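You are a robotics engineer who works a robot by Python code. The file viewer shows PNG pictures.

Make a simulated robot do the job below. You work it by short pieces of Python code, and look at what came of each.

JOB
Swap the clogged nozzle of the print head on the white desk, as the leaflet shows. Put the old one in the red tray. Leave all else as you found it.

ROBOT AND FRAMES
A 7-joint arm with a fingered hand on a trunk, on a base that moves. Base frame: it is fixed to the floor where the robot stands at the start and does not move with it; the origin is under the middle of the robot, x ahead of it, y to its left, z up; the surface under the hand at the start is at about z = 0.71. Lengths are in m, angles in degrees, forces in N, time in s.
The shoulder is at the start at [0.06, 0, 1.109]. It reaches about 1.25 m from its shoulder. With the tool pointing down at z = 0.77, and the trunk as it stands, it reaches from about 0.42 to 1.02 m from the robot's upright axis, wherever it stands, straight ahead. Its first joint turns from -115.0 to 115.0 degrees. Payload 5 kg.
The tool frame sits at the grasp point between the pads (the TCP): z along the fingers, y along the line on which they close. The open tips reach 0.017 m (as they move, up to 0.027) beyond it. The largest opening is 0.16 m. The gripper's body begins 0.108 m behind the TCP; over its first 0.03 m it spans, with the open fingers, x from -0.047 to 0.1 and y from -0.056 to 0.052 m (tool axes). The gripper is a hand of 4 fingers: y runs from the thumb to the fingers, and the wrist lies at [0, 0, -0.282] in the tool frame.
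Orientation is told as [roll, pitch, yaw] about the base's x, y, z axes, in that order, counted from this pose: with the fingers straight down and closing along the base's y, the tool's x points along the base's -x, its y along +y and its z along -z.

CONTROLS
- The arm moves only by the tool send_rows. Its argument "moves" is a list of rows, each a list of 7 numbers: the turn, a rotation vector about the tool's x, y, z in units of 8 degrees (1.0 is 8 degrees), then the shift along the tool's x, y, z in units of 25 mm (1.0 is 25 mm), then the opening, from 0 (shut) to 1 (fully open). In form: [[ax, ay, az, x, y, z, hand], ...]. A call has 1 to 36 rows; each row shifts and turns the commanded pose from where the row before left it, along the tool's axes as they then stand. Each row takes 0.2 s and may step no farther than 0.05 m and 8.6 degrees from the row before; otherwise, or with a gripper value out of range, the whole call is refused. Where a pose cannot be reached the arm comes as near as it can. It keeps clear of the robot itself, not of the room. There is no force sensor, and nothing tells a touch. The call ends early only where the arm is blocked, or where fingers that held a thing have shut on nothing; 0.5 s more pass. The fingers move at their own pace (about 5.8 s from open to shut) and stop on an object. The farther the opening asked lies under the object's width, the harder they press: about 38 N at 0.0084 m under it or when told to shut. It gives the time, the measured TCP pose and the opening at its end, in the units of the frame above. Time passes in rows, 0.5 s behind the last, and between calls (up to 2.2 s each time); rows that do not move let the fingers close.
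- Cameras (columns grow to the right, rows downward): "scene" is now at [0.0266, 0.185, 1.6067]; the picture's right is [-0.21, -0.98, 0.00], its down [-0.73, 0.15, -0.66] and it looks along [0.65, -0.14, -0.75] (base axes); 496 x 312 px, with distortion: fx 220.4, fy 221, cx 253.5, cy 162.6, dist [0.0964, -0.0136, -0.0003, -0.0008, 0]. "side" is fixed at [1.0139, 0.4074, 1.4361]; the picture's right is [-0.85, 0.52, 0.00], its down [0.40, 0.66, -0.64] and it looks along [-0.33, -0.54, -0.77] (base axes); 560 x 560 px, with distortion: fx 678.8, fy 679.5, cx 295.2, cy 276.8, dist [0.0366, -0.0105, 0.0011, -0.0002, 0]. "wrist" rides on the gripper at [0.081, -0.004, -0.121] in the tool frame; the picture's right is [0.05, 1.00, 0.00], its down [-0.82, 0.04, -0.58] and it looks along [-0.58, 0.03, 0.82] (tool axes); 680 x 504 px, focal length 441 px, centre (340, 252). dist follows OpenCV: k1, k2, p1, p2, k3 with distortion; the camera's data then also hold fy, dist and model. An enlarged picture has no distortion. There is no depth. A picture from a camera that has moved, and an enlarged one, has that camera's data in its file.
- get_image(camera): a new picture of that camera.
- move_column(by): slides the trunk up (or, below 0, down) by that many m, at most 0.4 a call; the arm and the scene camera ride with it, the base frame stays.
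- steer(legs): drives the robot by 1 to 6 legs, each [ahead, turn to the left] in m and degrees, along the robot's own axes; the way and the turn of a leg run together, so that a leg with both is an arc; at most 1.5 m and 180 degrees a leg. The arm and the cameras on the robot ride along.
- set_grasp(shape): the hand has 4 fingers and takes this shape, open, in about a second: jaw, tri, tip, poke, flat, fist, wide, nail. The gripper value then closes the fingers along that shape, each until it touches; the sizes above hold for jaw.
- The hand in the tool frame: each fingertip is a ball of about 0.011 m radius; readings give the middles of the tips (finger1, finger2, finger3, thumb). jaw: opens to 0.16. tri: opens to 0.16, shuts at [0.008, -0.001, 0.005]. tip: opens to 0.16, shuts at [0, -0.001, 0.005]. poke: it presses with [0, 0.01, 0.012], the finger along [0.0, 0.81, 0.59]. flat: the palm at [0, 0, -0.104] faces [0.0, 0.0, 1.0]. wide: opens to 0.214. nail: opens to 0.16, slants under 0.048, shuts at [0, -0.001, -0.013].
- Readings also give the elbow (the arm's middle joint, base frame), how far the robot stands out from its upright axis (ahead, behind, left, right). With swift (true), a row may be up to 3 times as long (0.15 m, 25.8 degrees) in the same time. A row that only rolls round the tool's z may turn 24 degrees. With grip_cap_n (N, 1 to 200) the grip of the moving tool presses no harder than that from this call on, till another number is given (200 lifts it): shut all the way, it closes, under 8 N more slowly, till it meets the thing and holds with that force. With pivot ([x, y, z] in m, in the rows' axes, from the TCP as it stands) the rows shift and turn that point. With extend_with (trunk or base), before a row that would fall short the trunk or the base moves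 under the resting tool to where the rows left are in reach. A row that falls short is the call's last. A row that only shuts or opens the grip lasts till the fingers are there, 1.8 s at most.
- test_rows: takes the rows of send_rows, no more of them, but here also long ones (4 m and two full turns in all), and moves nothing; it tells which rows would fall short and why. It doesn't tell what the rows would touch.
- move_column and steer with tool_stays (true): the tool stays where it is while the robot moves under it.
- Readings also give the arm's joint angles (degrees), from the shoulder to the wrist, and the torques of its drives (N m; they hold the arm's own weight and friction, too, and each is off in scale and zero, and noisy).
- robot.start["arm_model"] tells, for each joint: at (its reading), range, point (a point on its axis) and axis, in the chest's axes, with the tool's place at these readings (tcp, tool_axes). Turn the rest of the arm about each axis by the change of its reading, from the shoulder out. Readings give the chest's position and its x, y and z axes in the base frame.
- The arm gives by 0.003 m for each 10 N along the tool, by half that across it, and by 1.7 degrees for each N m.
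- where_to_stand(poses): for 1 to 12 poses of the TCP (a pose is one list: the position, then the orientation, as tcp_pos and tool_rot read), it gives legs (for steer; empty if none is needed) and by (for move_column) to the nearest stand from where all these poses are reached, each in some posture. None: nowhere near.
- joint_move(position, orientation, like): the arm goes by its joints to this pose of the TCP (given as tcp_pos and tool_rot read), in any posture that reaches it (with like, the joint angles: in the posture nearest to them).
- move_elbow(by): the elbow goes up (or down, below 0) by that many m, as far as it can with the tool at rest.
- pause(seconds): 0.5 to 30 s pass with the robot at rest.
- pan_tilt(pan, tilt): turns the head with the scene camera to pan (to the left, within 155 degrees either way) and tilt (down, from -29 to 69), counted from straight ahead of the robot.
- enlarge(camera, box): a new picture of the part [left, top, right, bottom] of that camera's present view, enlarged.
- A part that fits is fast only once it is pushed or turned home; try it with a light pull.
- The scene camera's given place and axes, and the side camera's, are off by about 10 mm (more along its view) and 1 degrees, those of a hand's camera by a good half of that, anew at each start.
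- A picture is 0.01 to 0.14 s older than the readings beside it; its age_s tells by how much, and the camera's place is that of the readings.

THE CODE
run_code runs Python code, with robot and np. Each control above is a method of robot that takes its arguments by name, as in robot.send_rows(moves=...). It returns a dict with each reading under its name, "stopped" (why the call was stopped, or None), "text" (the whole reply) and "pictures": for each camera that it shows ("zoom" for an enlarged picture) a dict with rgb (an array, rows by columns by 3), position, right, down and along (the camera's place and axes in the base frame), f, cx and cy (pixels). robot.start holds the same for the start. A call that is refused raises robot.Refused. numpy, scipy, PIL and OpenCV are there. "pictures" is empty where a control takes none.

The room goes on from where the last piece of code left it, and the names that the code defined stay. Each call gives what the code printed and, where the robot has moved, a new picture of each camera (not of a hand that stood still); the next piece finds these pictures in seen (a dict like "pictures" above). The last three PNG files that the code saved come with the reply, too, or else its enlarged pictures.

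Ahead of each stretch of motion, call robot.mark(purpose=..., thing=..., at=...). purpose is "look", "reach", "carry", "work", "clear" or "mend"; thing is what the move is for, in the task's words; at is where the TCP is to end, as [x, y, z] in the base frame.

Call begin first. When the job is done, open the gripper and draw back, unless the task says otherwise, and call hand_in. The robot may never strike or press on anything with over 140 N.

Request:
begin()

```text
The code runs in /workdir/runs/start0.
time_s: 0.0
tcp_pos: [0.6347, -0.0601, 0.9642]
tool_rot: [-0.1, 0.0, -0.1]
width: 0.16
shape: jaw
fingertips: [[0.0296, 0.0889, 0.0077], [-0.0001, 0.0902, 0.0071], [-0.0294, 0.0899, 0.0067], [0.0001, -0.0925, 0.0042]]
joint angles: [27.0, 24.6, 25.5, 114.2, -14.8, 44.3, -82.8]
joint torques: [0.91, -31.34, 4.18, -11.91, 0.02, 0.32, -0.22]
elbow: [0.2857, -0.0944, 1.5457]
trunk travel left (down, up): [-0.464, 0.526]
robot x, y, heading: [-0.0022, 0.0003, -0.1]
stands out: [0.695, 0.31, 0.35, 0.35]
chest position: [-0.0011, 0.0002, 1.1087]
chest axes: [[1.0, 0.0, -0.0001], [0.0, 1.0, 0.0], [0.0001, 0.0, 1.0]]
head pan, tilt: [-11.9, 48.4]
at 0 s; pictures: scene, wrist, side
```

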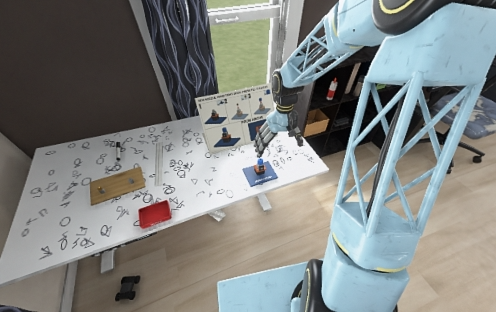

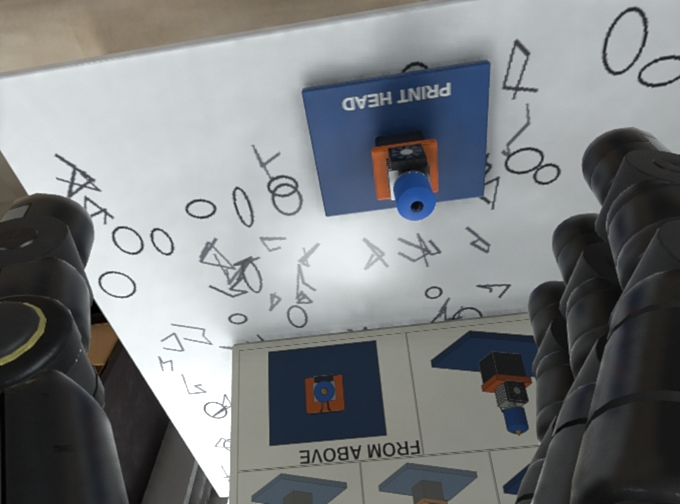

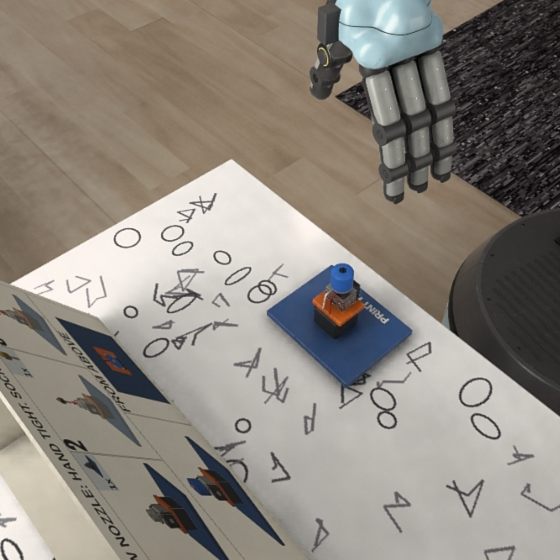

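```python
from PIL import Image
def sv(r,name):
    p=r['pictures']
    k=list(p.keys())[0]
    Image.fromarray(p[k]['rgb']).save(name)
    return p[k]
print(robot.start.keys())
a=sv(robot.enlarge(camera='scene',box=[190,80,290,160]),'a.png')
b=sv(robot.enlarge(camera='scene',box=[80,130,190,235]),'b.png')
c=sv(robot.enlarge(camera='side',box=[290,245,390,345]),'c.png')
print({k:v for k,v in a.items() if k!='rgb'}, a['rgb'].shape)
```

```text
dict_keys(['stopped', 'text', 'time_s', 'tcp_pos', 'tool_rot', 'width', 'shape', 'fingertips', 'joint angles', 'joint torques', 'elbow', 'trunk travel left (down, up)', 'robot x, y, heading', 'stands out', 'chest position', 'chest axes', 'head pan, tilt', 'pictures', 'arm_model'])
{'position': array([0.0266, 0.185 , 1.6067]), 'right': array([-0.206 , -0.9786,  0.    ]), 'down': array([-0.7321,  0.1541, -0.6635]), 'along': array([ 0.6493, -0.1367, -0.7482]), 'f': 872.1, 'cx': 300.5, 'cy': 321.6, 'age_s': 0.037} (312, 496, 3)
at 0 s; pictures: a.png, b.png, c.png
```

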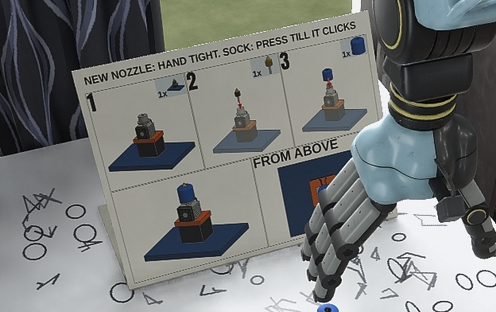

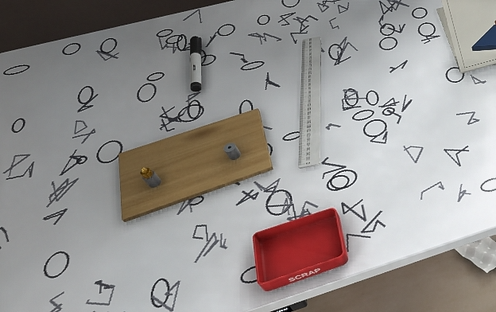

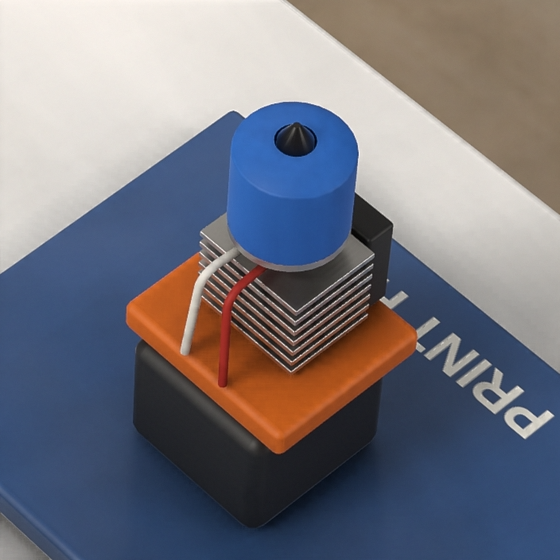

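```python
def zoom(cam,box,name,scale=2):
    p=robot.enlarge(camera=cam,box=box)['pictures']
    p=p[list(p.keys())[0]]
    im=Image.fromarray(p['rgb'])
    if scale!=1: im=im.resize((im.width*scale,im.height*scale),Image.LANCZOS)
    im.save(name)
    return p
a=zoom('scene',[195,92,245,124],'a.png')
b=zoom('scene',[228,85,278,117],'b.png')
c=zoom('scene',[88,166,148,204],'c.png')
```

```text
at 0 s; pictures: a.png, b.png, c.png
```

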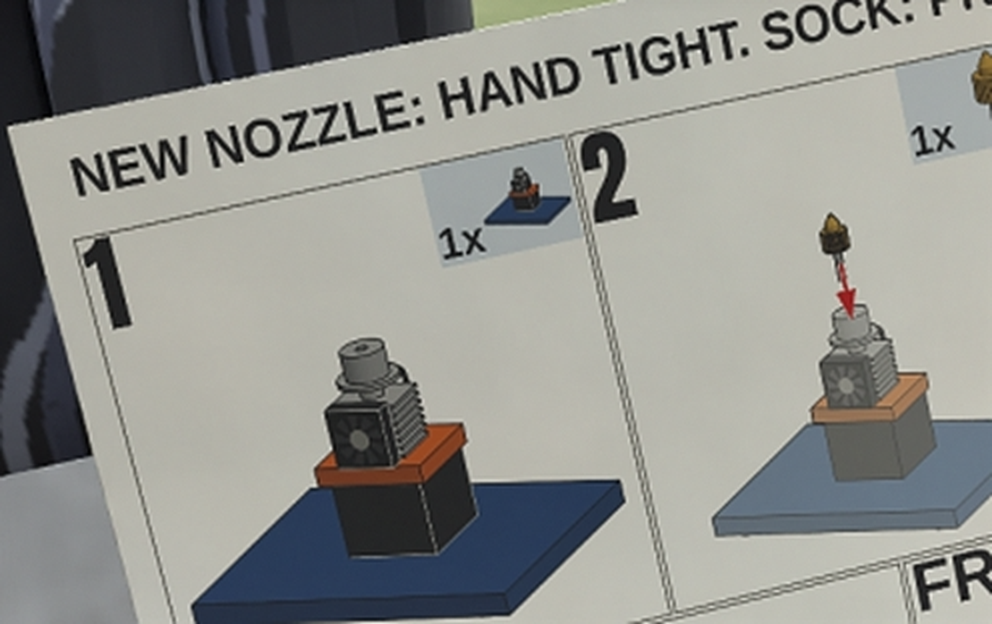

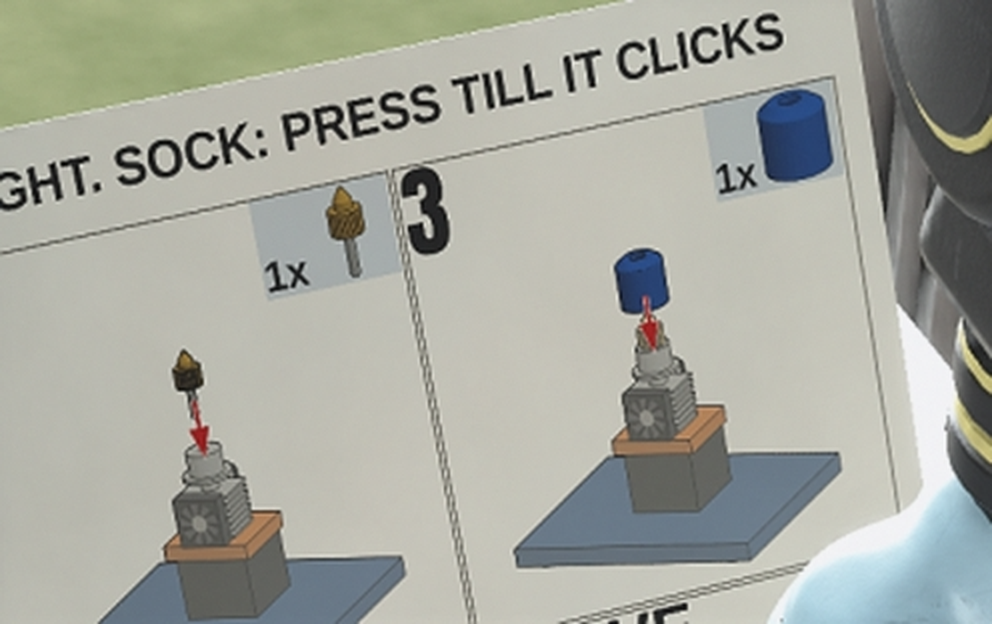

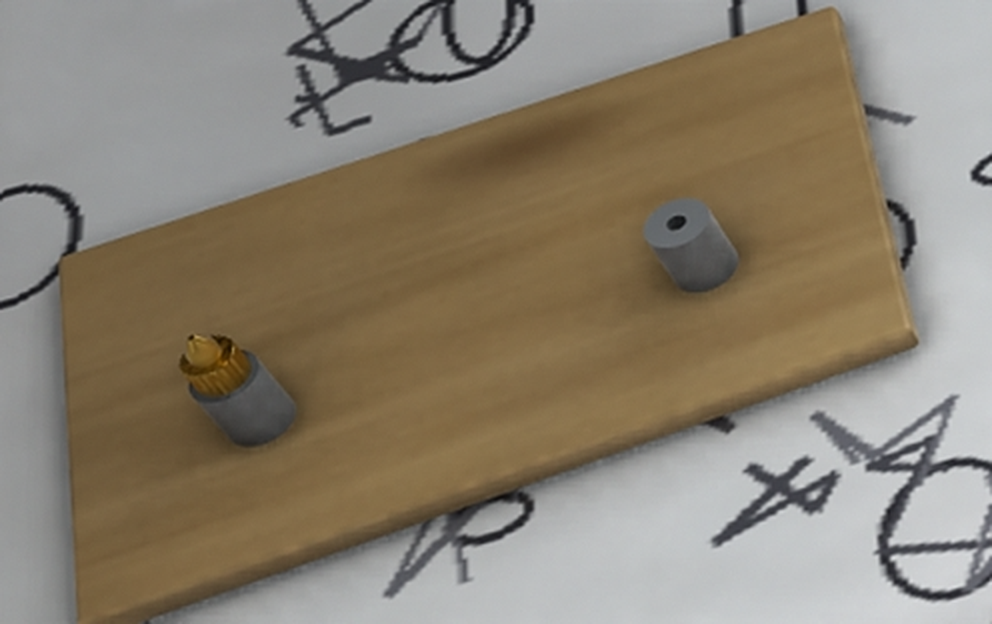

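```python
import cv2
from scipy.spatial.transform import Rotation as Rot
def ray(p,u,v):
    d=np.array(p['along'])+np.array(p['right'])*(u-p['cx'])/p['f']+np.array(p['down'])*(v-p['cy'])/p['f']
    return np.array(p['position']),d/np.linalg.norm(d)
def proj(p,X):
    d=np.array(X)-np.array(p['position'])
    z=d@np.array(p['along'])
    return np.array([p['cx']+p['f']*(d@np.array(p['right']))/z,p['cy']+p['f']*(d@np.array(p['down']))/z])
def onz(p,u,v,z):
    o,d=ray(p,u,v); return o+d*(z-o[2])/d[2]
def tri(rays):
    A=np.zeros((3,3));b=np.zeros(3)
    for o,d in rays:
        M=np.eye(3)-np.outer(d,d);A+=M;b+=M@o
    X=np.linalg.solve(A,b)
    return X,[np.linalg.norm(np.cross(X-o,d)) for o,d in rays]
w0=zoom('wrist',[350,120,470,230],'a.png',1)
s0=zoom('scene',[235,150,285,190],'b.png',2)
d0=zoom('side',[250,240,430,420],'c.png',2)
for p in (w0,s0,d0): print({k:v for k,v in p.items() if k!='rgb'},p['rgb'].shape)
print(robot.start['arm_model'])
for k,p in robot.start['pictures'].items(): print(k,{k:v for k,v in p.items() if k!='rgb'},p['rgb'].shape)
```

```text
{'position': array([ 0.5542, -0.0642,  1.0851]), 'right': array([-0.0528,  0.9986,  0.0012]), 'down': array([0.8145, 0.0423, 0.5785]), 'along': array([ 0.5776,  0.0315, -0.8156]), 'f': 2020.9, 'cx': 19.3, 'cy': 604.8, 'age_s': 0.039} (504, 680, 3)
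{'position': array([0.0266, 0.185 , 1.6067]), 'right': array([-0.206 , -0.9786,  0.    ]), 'down': array([-0.7321,  0.1541, -0.6635]), 'along': array([ 0.6493, -0.1367, -0.7482]), 'f': 1721.5, 'cx': 197.2, 'cy': 98.1, 'age_s': 0.037} (312, 496, 3)
{'position': array([1.0139, 0.4074, 1.4361]), 'right': array([-0.852 ,  0.5236,  0.    ]), 'down': array([ 0.4035,  0.6566, -0.6372]), 'along': array([-0.3336, -0.5429, -0.7707]), 'f': 2113.7, 'cx': 140.7, 'cy': 115.0, 'age_s': 0.046} (560, 560, 3)
{'at': [27.02, 24.58, 25.53, 114.24, -14.81, 44.3, -82.82], 'range': [[-112.0, 112.0], [-18.0, 155.0], [-147.0, 147.0], [2.0, 147.0], [-164.0, 164.0], [-115.0, 115.0], [-172.0, 172.0]], 'point': [[0.0599, 0.0, -0.0999], [0.0599, 0.0, 0.0001], [0.1154, -0.0283, 0.1363], [0.2849, -0.0939, 0.4378], [0.4181, -0.0882, 0.3615], [0.6353, -0.0606, 0.1373], [0.6353, -0.0606, 0.0673]], 'axis': [[0.0001, 0.0, -1.0], [0.4542, 0.8909, 0.0001], [0.3705, -0.189, 0.9094], [0.0607, 0.9819, 0.1793], [0.693, 0.0878, -0.7156], [-0.125, 0.9922, 0.0007], [0.0001, 0.0007, -1.0]], 'slides': [False, False, False, False, False, False, False], 'tcp': [0.6353, -0.0604, -0.1444], 'tool_axes': [[-1.0, -0.0001, -0.0001], [-0.0001, 1.0, 0.0007], [0.0001, 0.0007, -1.0]]}
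scene {'position': array([0.0266, 0.185 , 1.6067]), 'right': array([-0.206 , -0.9786,  0.    ]), 'down': array([-0.7321,  0.1541, -0.6635]), 'along': array([ 0.6493, -0.1367, -0.7482]), 'f': 220.4, 'cx': 253.5, 'cy': 162.6, 'fy': 221.0, 'dist': array([ 0.0964, -0.0136, -0.0003, -0.0008,  0.    ]), 'model': 'radial', 'age_s': 0.037} (312, 496, 3)
wrist {'position': array([ 0.5542, -0.0642,  1.0851]), 'right': array([-0.0528,  0.9986,  0.0012]), 'down': array([0.8145, 0.0423, 0.5785]), 'along': array([ 0.5776,  0.0315, -0.8156]), 'f': 441.1, 'cx': 340.0, 'cy': 252.0, 'age_s': 0.039} (504, 680, 3)
side {'position': array([1.0139, 0.4074, 1.4361]), 'right': array([-0.852 ,  0.5236,  0.    ]), 'down': array([ 0.4035,  0.6566, -0.6372]), 'along': array([-0.3336, -0.5429, -0.7707]), 'f': 678.8, 'cx': 295.2, 'cy': 276.8, 'fy': 679.5, 'dist': array([ 0.0366, -0.0105,  0.0011, -0.0002,  0.    ]), 'model': 'radial', 'age_s': 0.046} (560, 560, 3)
at 0 s; pictures: a.png, b.png, c.png
```

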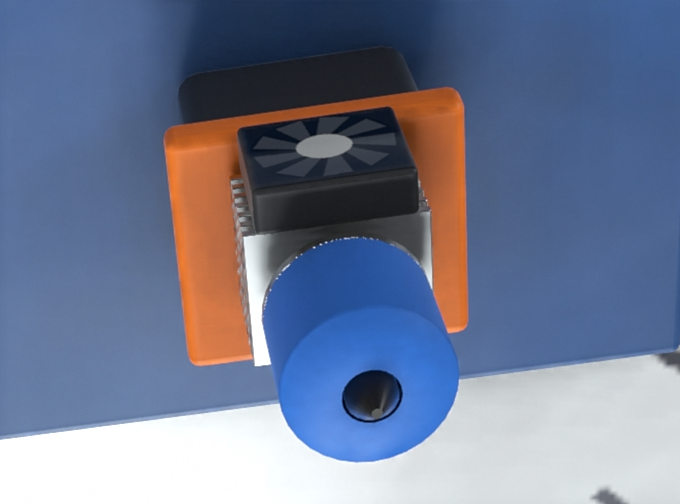

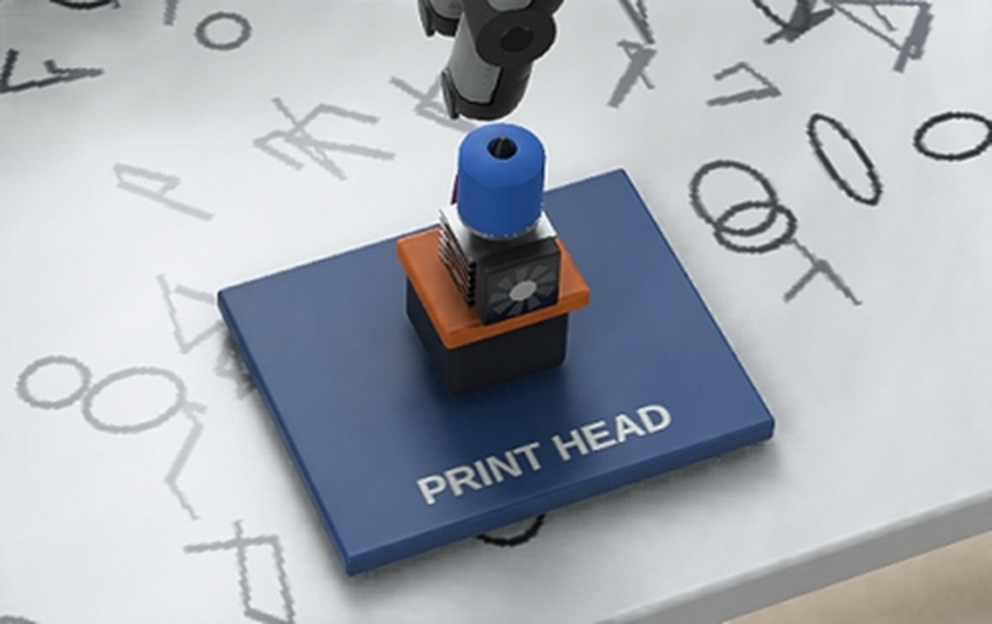

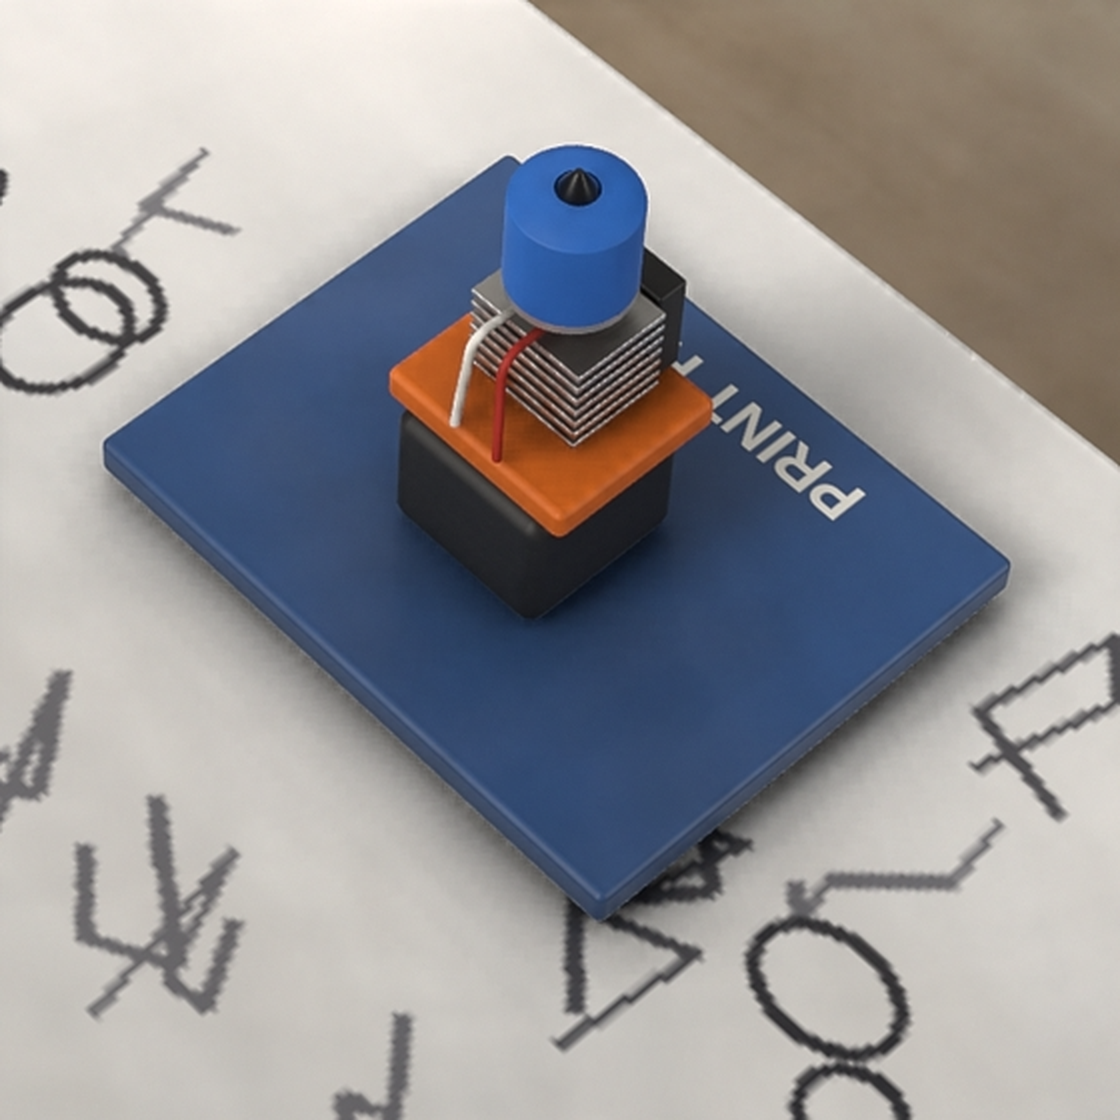

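```python
X,e=tri([ray(w0,372,396),ray(s0,502/2,148/2),ray(d0,578/2,187/2)]);print(X,e)
print(tri([ray(w0,372,396),ray(d0,578/2,187/2)]))
print(tri([ray(s0,502/2,148/2),ray(d0,578/2,187/2)]))
W0=robot.start['pictures']['wrist']
# plate corners top
cs={'farleft':((487,196),(219,293),(600,903)),'farright':((326,215),(622,170),(105,443)),'nearleft':((490,63),(349,560),(1009,564)),'nearright':((302,91),(774,421),(511,155))}
for k,(w,s,d) in cs.items():
    print(k,tri([ray(W0,*w),ray(s0,s[0]/2,s[1]/2),ray(d0,d[0]/2,d[1]/2)]))
print('sock dia',180/w0['f']*((X-w0['position'])@w0['along']),143/2/d0['f']*((X-d0['position'])@d0['along']))
w1=zoom('wrist',[280,40,520,230],'a.png',2)
d1=zoom('side',[295,40,475,220],'b.png',2)
s1=zoom('scene',[245,105,315,165],'c.png',2)
```

```text
[0.70133056 0.00191902 0.83233989] [np.float64(0.009534373690815704), np.float64(0.00977216560623373), np.float64(0.0014306512697873208)]
(array([ 0.69695852, -0.0035261 ,  0.82540811]), [np.float64(0.0012730444294219432), np.float64(0.0012730444294219375)])
(array([0.70416789, 0.00864578, 0.84065376]), [np.float64(0.000721505707863044), np.float64(0.0007215057078630821)])
farleft (array([0.74495973, 0.08582418, 0.73172915]), [np.float64(0.009825249561657355), np.float64(0.010113687098028805), np.float64(0.0006495179571545173)])
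farright (array([ 0.77084469, -0.05876652,  0.73287628]), [np.float64(0.010037138158381965), np.float64(0.010016900055090417), np.float64(0.00046455740450331283)])
nearleft (array([0.63080473, 0.06291968, 0.7324139 ]), [np.float64(0.011254796023446343), np.float64(0.011147500923919166), np.float64(0.001461804193937395)])
nearright (array([ 0.65663565, -0.07959998,  0.73596416]), [np.float64(0.010032742246143905), np.float64(0.00909988641592712), np.float64(0.0015981695849006097)])
sock dia 0.026116567614253936 0.026714036746201323
at 0 s; pictures: a.png, b.png, c.png
```

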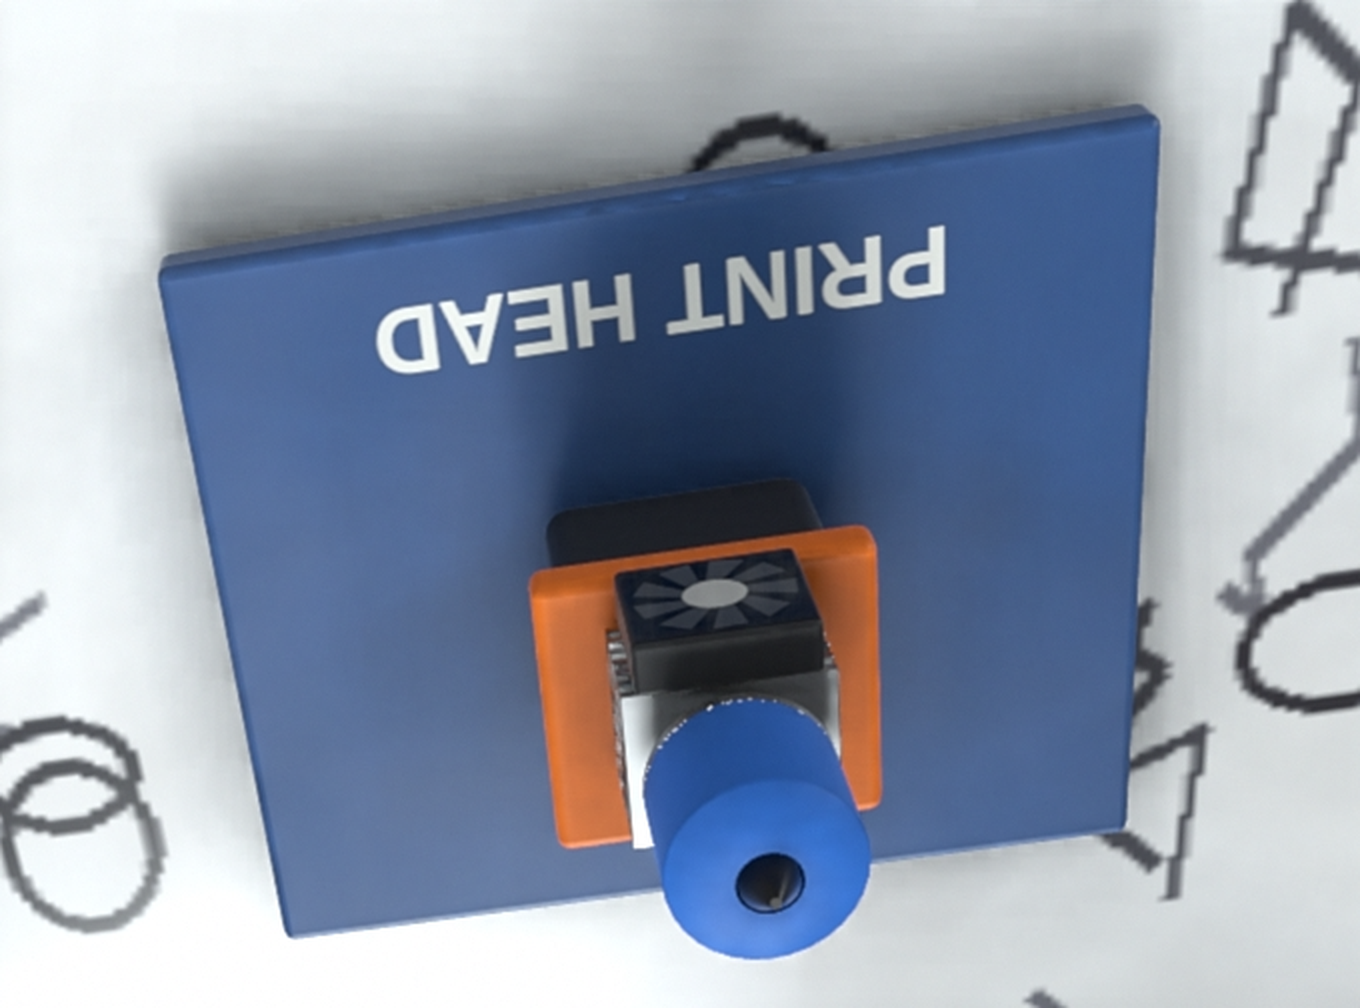

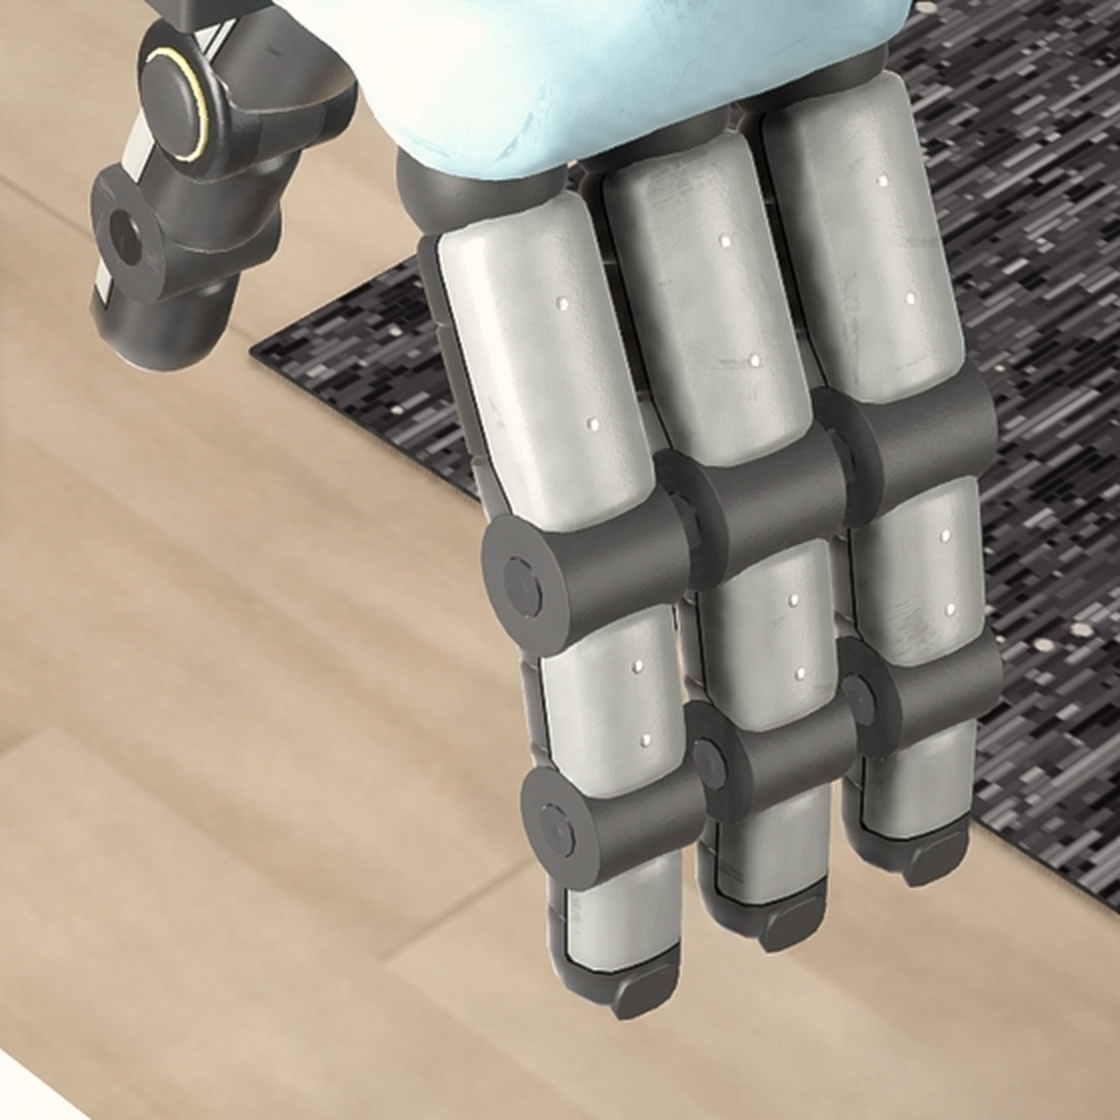

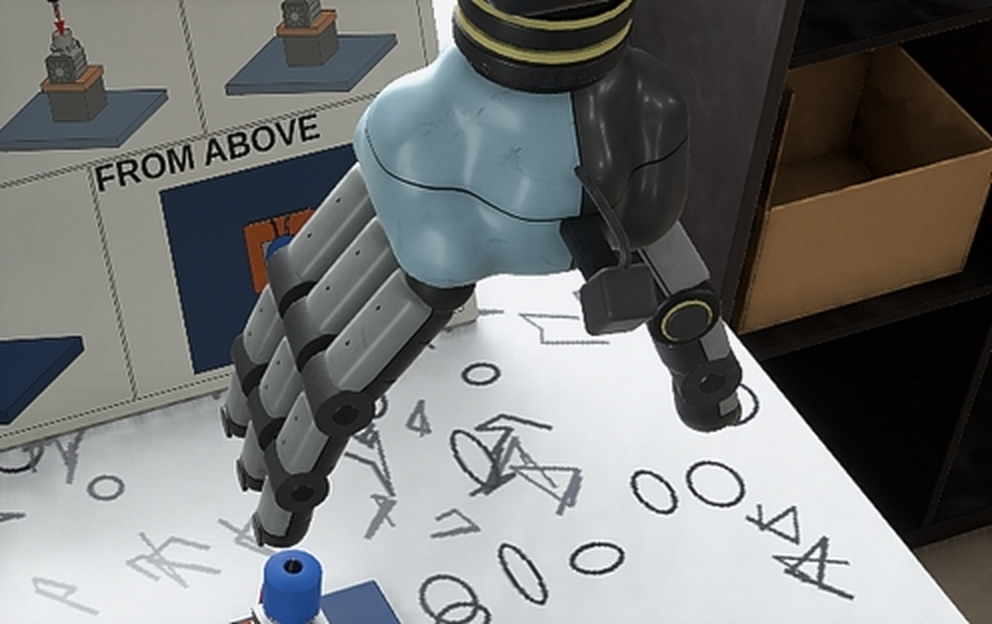

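```python
from PIL import ImageDraw
R0=np.diag([-1.,1,-1])
def Rtool(rpy): return Rot.from_euler('xyz',rpy,degrees=True).as_matrix()@R0
st=robot.start
def tips(s):
    R=Rtool(s['tool_rot']); return np.array(s['tcp_pos'])+np.array(s['fingertips'])@R.T
def overlay(p,pts,name,rad=0.011,scale=2):
    im=Image.fromarray(p['rgb']); im=im.resize((im.width*scale,im.height*scale),Image.LANCZOS)
    dr=ImageDraw.Draw(im)
    for X in pts:
        X=np.array(X);d=X-p['position'];L=np.linalg.norm(d);d/=L
        a=np.cross(d,[0.3,0.2,1]);a/=np.linalg.norm(a);b=np.cross(d,a)
        c=[tuple(proj(p,X+rad*(a*np.cos(t)+b*np.sin(t)))*scale) for t in np.linspace(0,2*np.pi,40)]
        dr.line(c,fill=(255,0,0),width=1)
        u,v=proj(p,X)*scale
        dr.line([(u-4,v),(u+4,v)],fill=(0,255,0));dr.line([(u,v-4),(u,v+4)],fill=(0,255,0))
    im.save(name)
T=tips(st);print(T)
overlay(W0,T,'a.png');overlay(d1,T,'b.png');overlay(s1,T,'c.png')
```

```text
[[ 0.60525518  0.02883795  0.95634485]
 [ 0.63495741  0.03008716  0.95694258]
 [ 0.66425684  0.02973672  0.95734311]
 [ 0.63443854 -0.15260687  0.96016145]]
at 0 s; pictures: a.png, b.png, c.png
```

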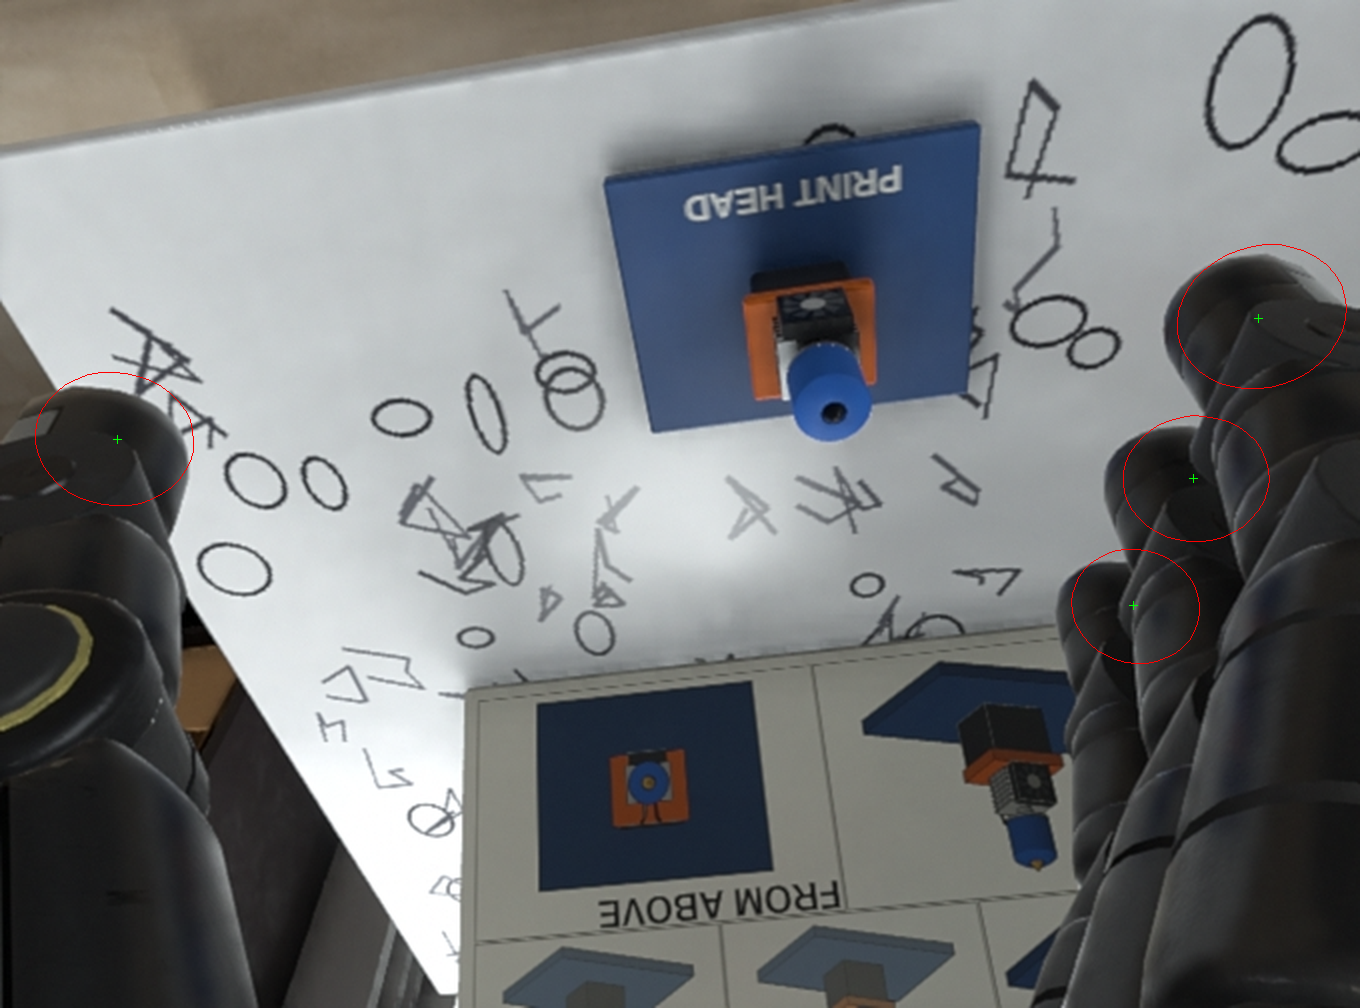

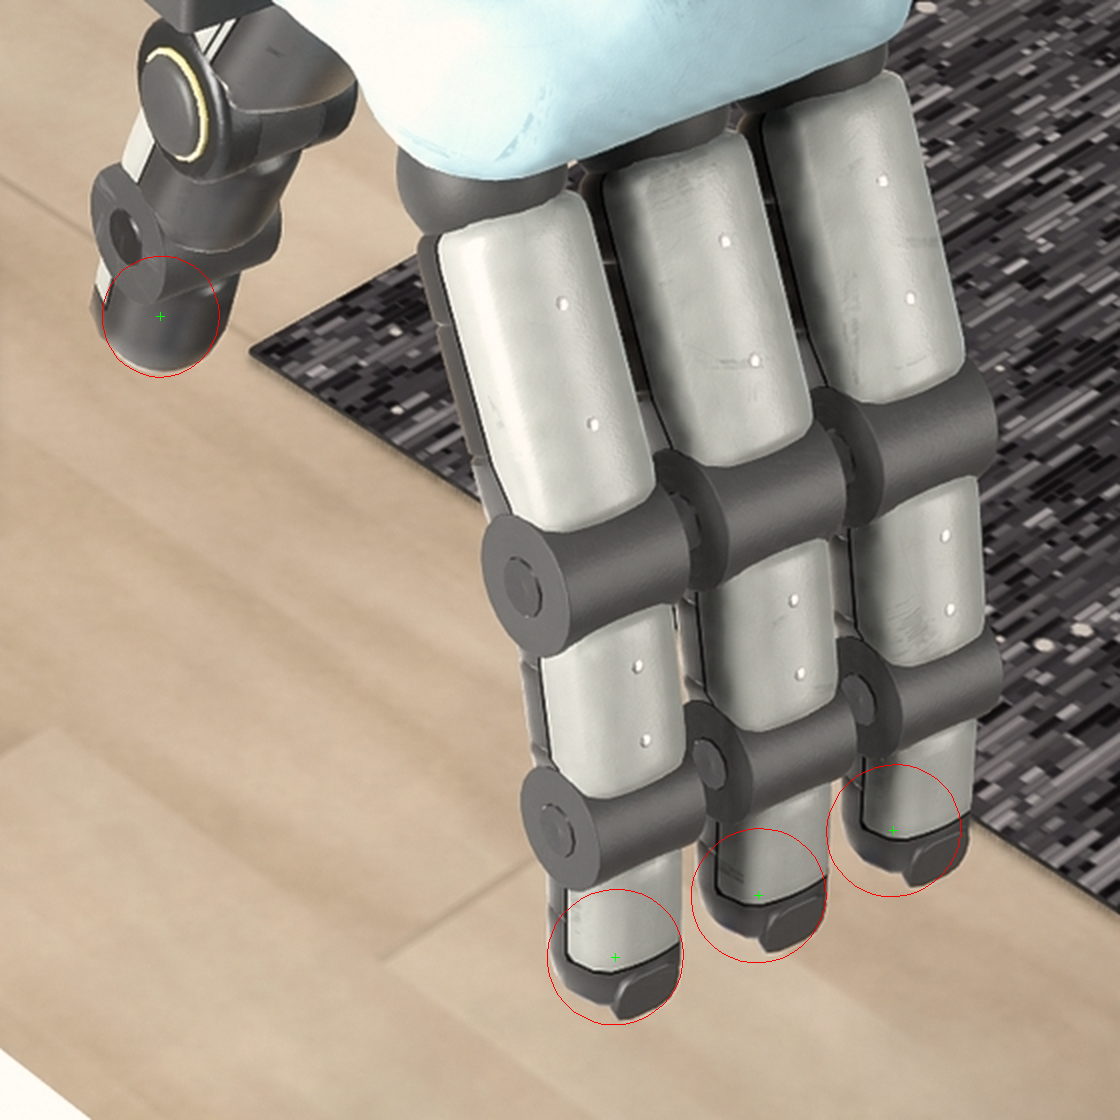

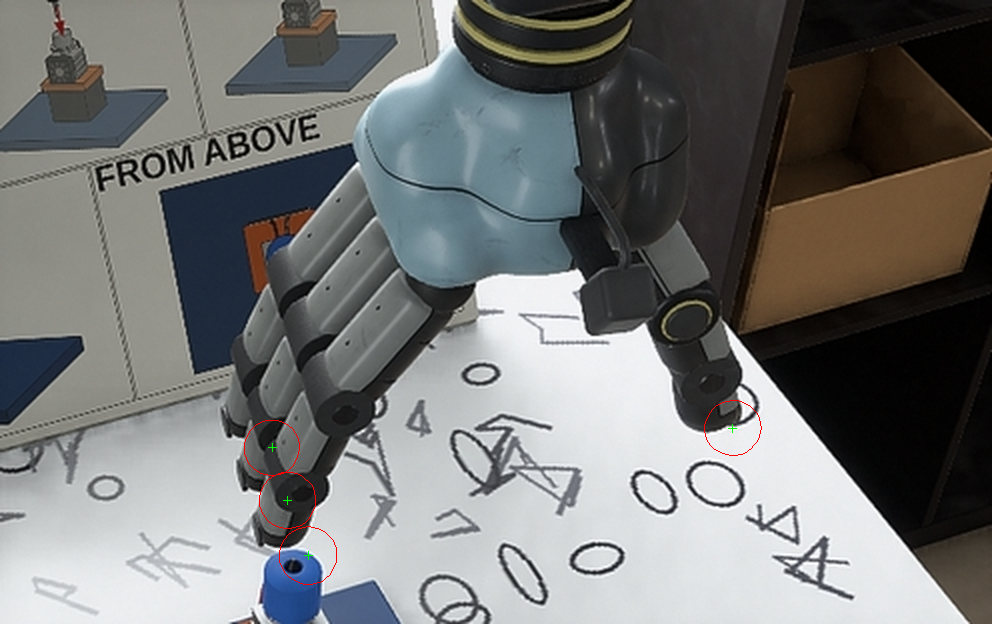

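```python
from scipy.optimize import least_squares
CAL={'wrist':np.zeros(6),'side':np.zeros(6),'scene':np.zeros(6)}
def grab(cam,box=None):
    if box is None: p=robot.get_image(camera=cam)['pictures']
    else: p=robot.enlarge(camera=cam,box=[int(round(b)) for b in box])['pictures']
    p=dict(p[list(p.keys())[0]]);p['cam']=cam;return p
def save(p,name,scale=2):
    im=Image.fromarray(p['rgb']); im.resize((int(im.width*scale),int(im.height*scale)),Image.LANCZOS).save(name)
for p,c in ((w0,'wrist'),(w1,'wrist'),(W0,'wrist'),(d0,'side'),(d1,'side'),(s0,'scene'),(s1,'scene')): p['cam']=c
def cor(p,cal=None):
    c=(cal or CAL)[p['cam']]
    R=np.array([p['right'],p['down'],p['along']]).T
    U,_,Vt=np.linalg.svd(R);R=U@Vt
    R2=R@Rot.from_rotvec(c[:3]).as_matrix()
    q=dict(p);q['position']=np.array(p['position'])+R@c[3:];q['right'],q['down'],q['along']=R2.T
    return q
def projN(p,X):
    d=np.array(X)-p['position'];z=d@p['along']
    return np.stack([p['cx']+p['f']*(d@p['right'])/z,p['cy']+p['f']*(d@p['down'])/z],-1)
def rect(p,z,x0,x1,y0,y1,res=0.0005):
    q=cor(p)
    xs=np.arange(x1,x0,-res);ys=np.arange(y1,y0,-res)
    G=np.stack(list(np.meshgrid(xs,ys,indexing='ij'))+[np.full((len(xs),len(ys)),z)],-1)
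    uv=projN(q,G).astype(np.float32)
    im=cv2.remap(p['rgb'],uv[...,0],uv[...,1],cv2.INTER_LINEAR,borderValue=0)
    return im,G
dA=grab('side',[80,170,330,420]);dB=grab('side',[290,290,560,560])
sA=grab('scene',[215,135,315,198]);sB=grab('scene',[150,140,250,203]);sC=grab('scene',[70,150,190,235])
Wf=grab('wrist',[0,0,680,504])
print({k:v for k,v in Wf.items() if k!='rgb'})
ims=[rect(p,0.714,0.58,0.9,-0.28,0.3,0.001)[0] for p in (W0,dA,dB,sA,sB,Wf)]
Image.fromarray(np.vstack([np.hstack(ims[:2]),np.hstack(ims[2:4]),np.hstack(ims[4:])])).save('a.png')
```

```text
{'position': array([ 0.5542, -0.0642,  1.0851]), 'right': array([-0.0528,  0.9986,  0.0012]), 'down': array([0.8145, 0.0423, 0.5785]), 'along': array([ 0.5776,  0.0315, -0.8156]), 'f': 441.1, 'cx': 340.0, 'cy': 252.0, 'age_s': 0.039, 'cam': 'wrist'}
at 0 s; pictures: a.png
```

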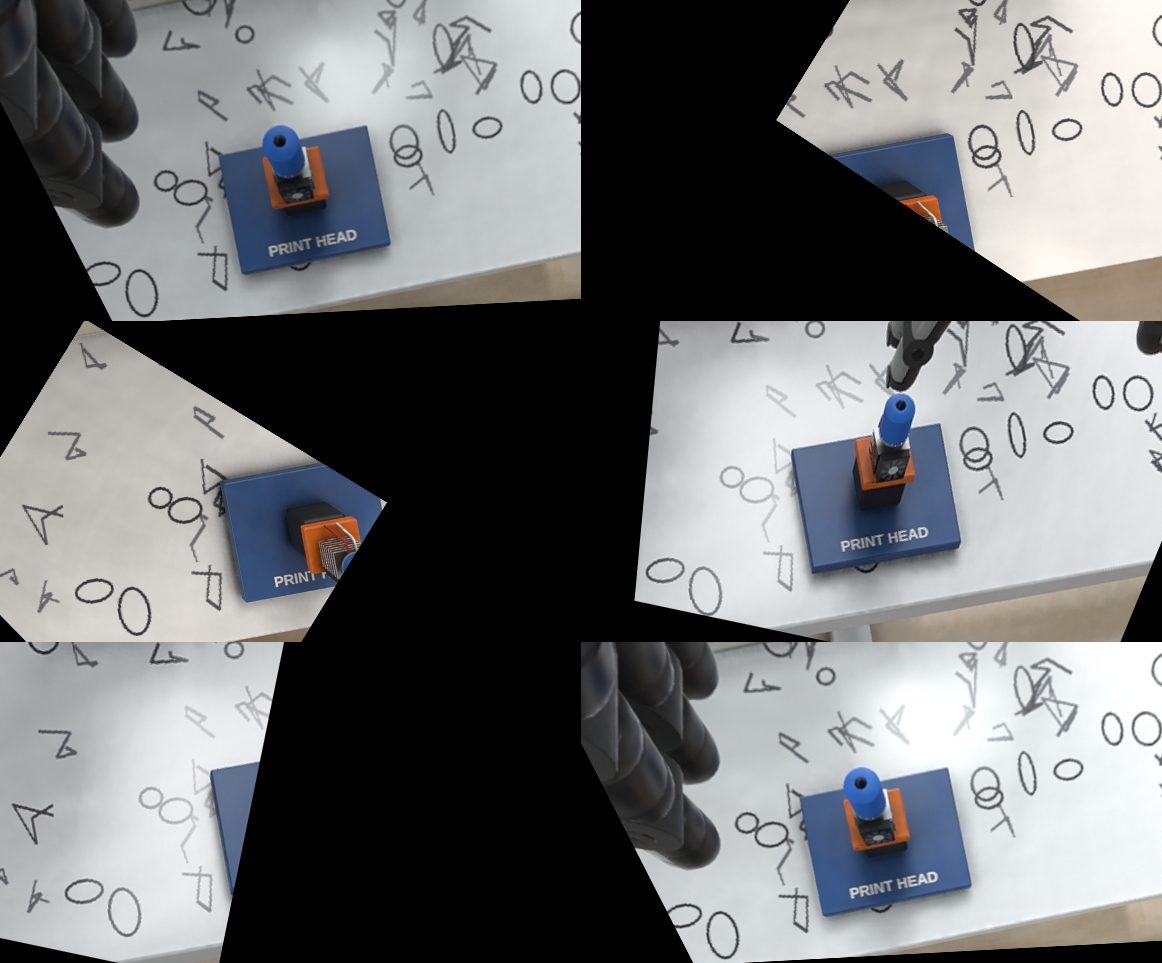

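```python
ZD=0.714
RES=0.0005
BB=(0.45,1.0,-0.3,0.85)
def prep(p):
    im,G=rect(p,ZD,*BB,RES)
    g=im.astype(np.float32).mean(-1)
    bg=cv2.morphologyEx(g,cv2.MORPH_CLOSE,cv2.getStructuringElement(cv2.MORPH_ELLIPSE,(25,25)))
    sat=(im.max(-1).astype(float)-im.min(-1))/(im.max(-1)+1.)
    ok=(bg>115)&(cv2.blur(sat,(9,9))<0.14)&(g>0)
    ok=cv2.erode(ok.astype(np.uint8),np.ones((9,9),np.uint8))>0
    f=cv2.GaussianBlur((bg-g)/(bg+1),(0,0),1.5)*ok
    return f.astype(np.float32),ok,G
def match(p,q,S=50,h=36,step=40):
    f,ok,G=prep(p);f2,ok2,_=prep(q);out=[]
    cp,cq=cor(p),cor(q)
    for i in range(S+h,f.shape[0]-S-h,step):
        for j in range(S+h,f.shape[1]-S-h,step):
            if ok[i-h:i+h+1,j-h:j+h+1].mean()<0.97 or ok2[i-h:i+h+1,j-h:j+h+1].mean()<0.5: continue
            t=f[i-h:i+h+1,j-h:j+h+1]
            if t[12:-12,12:-12].std()<0.03: continue
            r=cv2.matchTemplate(f2[i-h-S:i+h+S+1,j-h-S:j+h+S+1],t,cv2.TM_CCOEFF_NORMED)
            a,b=np.unravel_index(r.argmax(),r.shape)
            if r[a,b]<0.88 or min(a,b)==0 or max(a,b)==2*S: continue
            da=0.5*(r[a-1,b]-r[a+1,b])/(r[a-1,b]-2*r[a,b]+r[a+1,b]);db=0.5*(r[a,b-1]-r[a,b+1])/(r[a,b-1]-2*r[a,b]+r[a,b+1])
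            w=t**2;ii,jj=np.mgrid[-h:h+1,-h:h+1];ci=(w*ii).sum()/w.sum();cj=(w*jj).sum()/w.sum()
            X=G[i,j]-RES*np.array([ci,cj,0]);Y=X-RES*np.array([a+da-S,b+db-S,0])
            out.append(np.r_[proj(cp,X),proj(cq,Y)])
    return (p,q,np.array(out).reshape(-1,4))
def onzN(p,uv,z):
    d=p['along']+np.outer((uv[:,0]-p['cx'])/p['f'],p['right'])+np.outer((uv[:,1]-p['cy'])/p['f'],p['down'])
    return p['position']+d*((z-p['position'][2])/d[:,2])[:,None]
M=[match(a,b) for a,b in ((W0,dA),(W0,dB),(W0,sA),(dA,sA),(dB,sA),(dB,sB))]
print([len(m[2]) for m in M])
KN=[] # known points: (pic, X, uv, sigma m)
for X,uv in zip(T,[(1243,329),(1176,489),(1118,617),(110,453)]): KN.append((W0,X,np.array(uv)/2,0.0012))
for X,uv in zip(T,[(903,822),(763,888),(614,955),(164,313)]): KN.append((d1,X,np.array(uv)/2,0.0015))
for X,uv in zip(T[[0,3]],[(283,521),(703,404)]): KN.append((s1,X,np.array(uv)/2,0.002))
PT=[[(w0,(372,396)),(s0,(251,74)),(d0,(289,93.5))]] # free points
def BA(verbose=True):
    global ZD
    names=['wrist','side','scene']
    def un(x): return {n:x[6*i:6*i+6] for i,n in enumerate(names)},x[18]
    def res(x,split=False):
        cal,z=un(x);r=[]
        for p,q,m in M:
            if len(m)==0: r.append(np.zeros(0));continue
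            r.append(((onzN(cor(p,cal),m[:,:2],z)-onzN(cor(q,cal),m[:,2:],z))[:,:2]).ravel()/0.0006/max(1,np.sqrt(len(m)/10)))
        rk=[]
        for p,X,uv,s in KN:
            q=cor(p,cal);rk.append((proj(q,X)-uv)/p['f']*((X-q['position'])@q['along'])/s)
        rp=[]
        for obs in PT:
            rs=[ray(cor(p,cal),*uv) for p,uv in obs];X,_=tri(rs)
            for o,d in rs: rp.append(np.cross(X-o,d)/0.0005)
        pr=np.r_[cal['wrist'][:3]/0.008,cal['wrist'][3:]/0.004,cal['side'][:3]/0.015,cal['side'][3:]/0.01,cal['scene'][:3]/0.015,cal['scene'][3:]/0.01,(z-0.712)/0.004]
        if split: return r,rk,rp
        return np.concatenate(r+rk+rp+[pr])
    x0=np.r_[CAL['wrist'],CAL['side'],CAL['scene'],ZD]
    s=least_squares(res,x0,loss='soft_l1',f_scale=2,x_scale=0.01)
    cal,ZD=un(s.x);CAL.update(cal)
    sd=np.sqrt(np.diag(np.linalg.inv(s.jac.T@s.jac)))
    if verbose:
        for i,n in enumerate(names): print(n,np.degrees(cal[n][:3]).round(2),(cal[n][3:]*1e3).round(1),'sd',np.degrees(sd[6*i:6*i+3]).round(2),(sd[6*i+3:6*i+6]*1e3).round(1))
        print('zd',ZD,sd[18]);r,rk,rp=res(s.x,True)
        print('rms mm',[round(float(np.sqrt((a**2).mean())*0.6*max(1,np.sqrt(len(a)/20))),2) for a in r if len(a)]);print('kn',np.round(rk,1).tolist())
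        for obs in PT:
            X,e=tri([ray(cor(p),*uv) for p,uv in obs]);print(X.round(4),np.round(np.array(e)*1e3,2))
BA()
```

```text
[87, 23, 88, 69, 27, 55]
wrist [-0.43 -0.01  0.6 ] [ 2.3 -3.3 -1. ] sd [0.13 0.21 0.22] [0.9 0.8 0.8]
side [-0.21 -0.35 -0.3 ] [ 5.2 -2.1  4.7] sd [0.14 0.23 0.21] [3.4 2.1 3.7]
scene [-0.37  0.06 -0.91] [11.4  7.6 -1.4] sd [0.11 0.21 0.21] [3.8 2.2 4.4]
zd 0.7123117585077836 0.0017193214602227612
rms mm [0.13, 0.14, 4.23, 0.09, 0.1, 0.11]
kn [[-0.6, -0.1], [0.2, -0.4], [0.4, -1.0], [-0.4, 0.9], [-0.4, 0.5], [-0.1, 0.4], [0.3, -0.2], [0.3, -1.0], [-1.2, 0.2], [0.3, -0.4]]
[ 0.6968 -0.0019  0.8254] [0.25 0.24 0.11]
at 0 s; pictures: none, as the robot has not moved
```

```python
def prune(th=0.003):
    for i,(p,q,m) in enumerate(M):
        if len(m)==0: continue
        e=(onzN(cor(p),m[:,:2],ZD)-onzN(cor(q),m[:,2:],ZD))[:,:2]
        M[i]=(p,q,m[np.linalg.norm(e-np.median(e,0),axis=1)<th])
prune();BA()
d2=grab('side',[318,255,368,305]);save(d2,'a.png')
s2=grab('scene',[92,181,114,195]);save(s2,'b.png')
s3=grab('scene',[85,160,190,232]);save(s3,'c.png')
print(d2['f'],s2['f'],s3['f'])
```

```text
wrist [-0.46  0.02  0.59] [ 2.1 -3.4 -1.2] sd [0.13 0.21 0.22] [0.9 0.8 0.8]
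side [-0.22 -0.37 -0.32] [ 5.2 -1.8  2.8] sd [0.14 0.23 0.21] [3.4 2.1 3.7]
scene [-0.39  0.04 -0.94] [11.5  7.3 -3.7] sd [0.11 0.21 0.21] [3.8 2.2 4.4]
zd 0.7116149663936575 0.0017194767902265714
rms mm [0.12, 0.12, 0.18, 0.09, 0.11, 0.1]
kn [[-0.7, -0.1], [0.1, -0.4], [0.3, -1.0], [-0.1, 0.9], [-0.5, 0.5], [-0.1, 0.3], [0.3, -0.3], [0.5, -1.0], [-1.1, 0.2], [0.2, -0.3]]
[ 0.697  -0.0018  0.825 ] [0.22 0.21 0.13]
7604.9 3520.4 972.4
at 0 s; pictures: a.png, b.png, c.png
```

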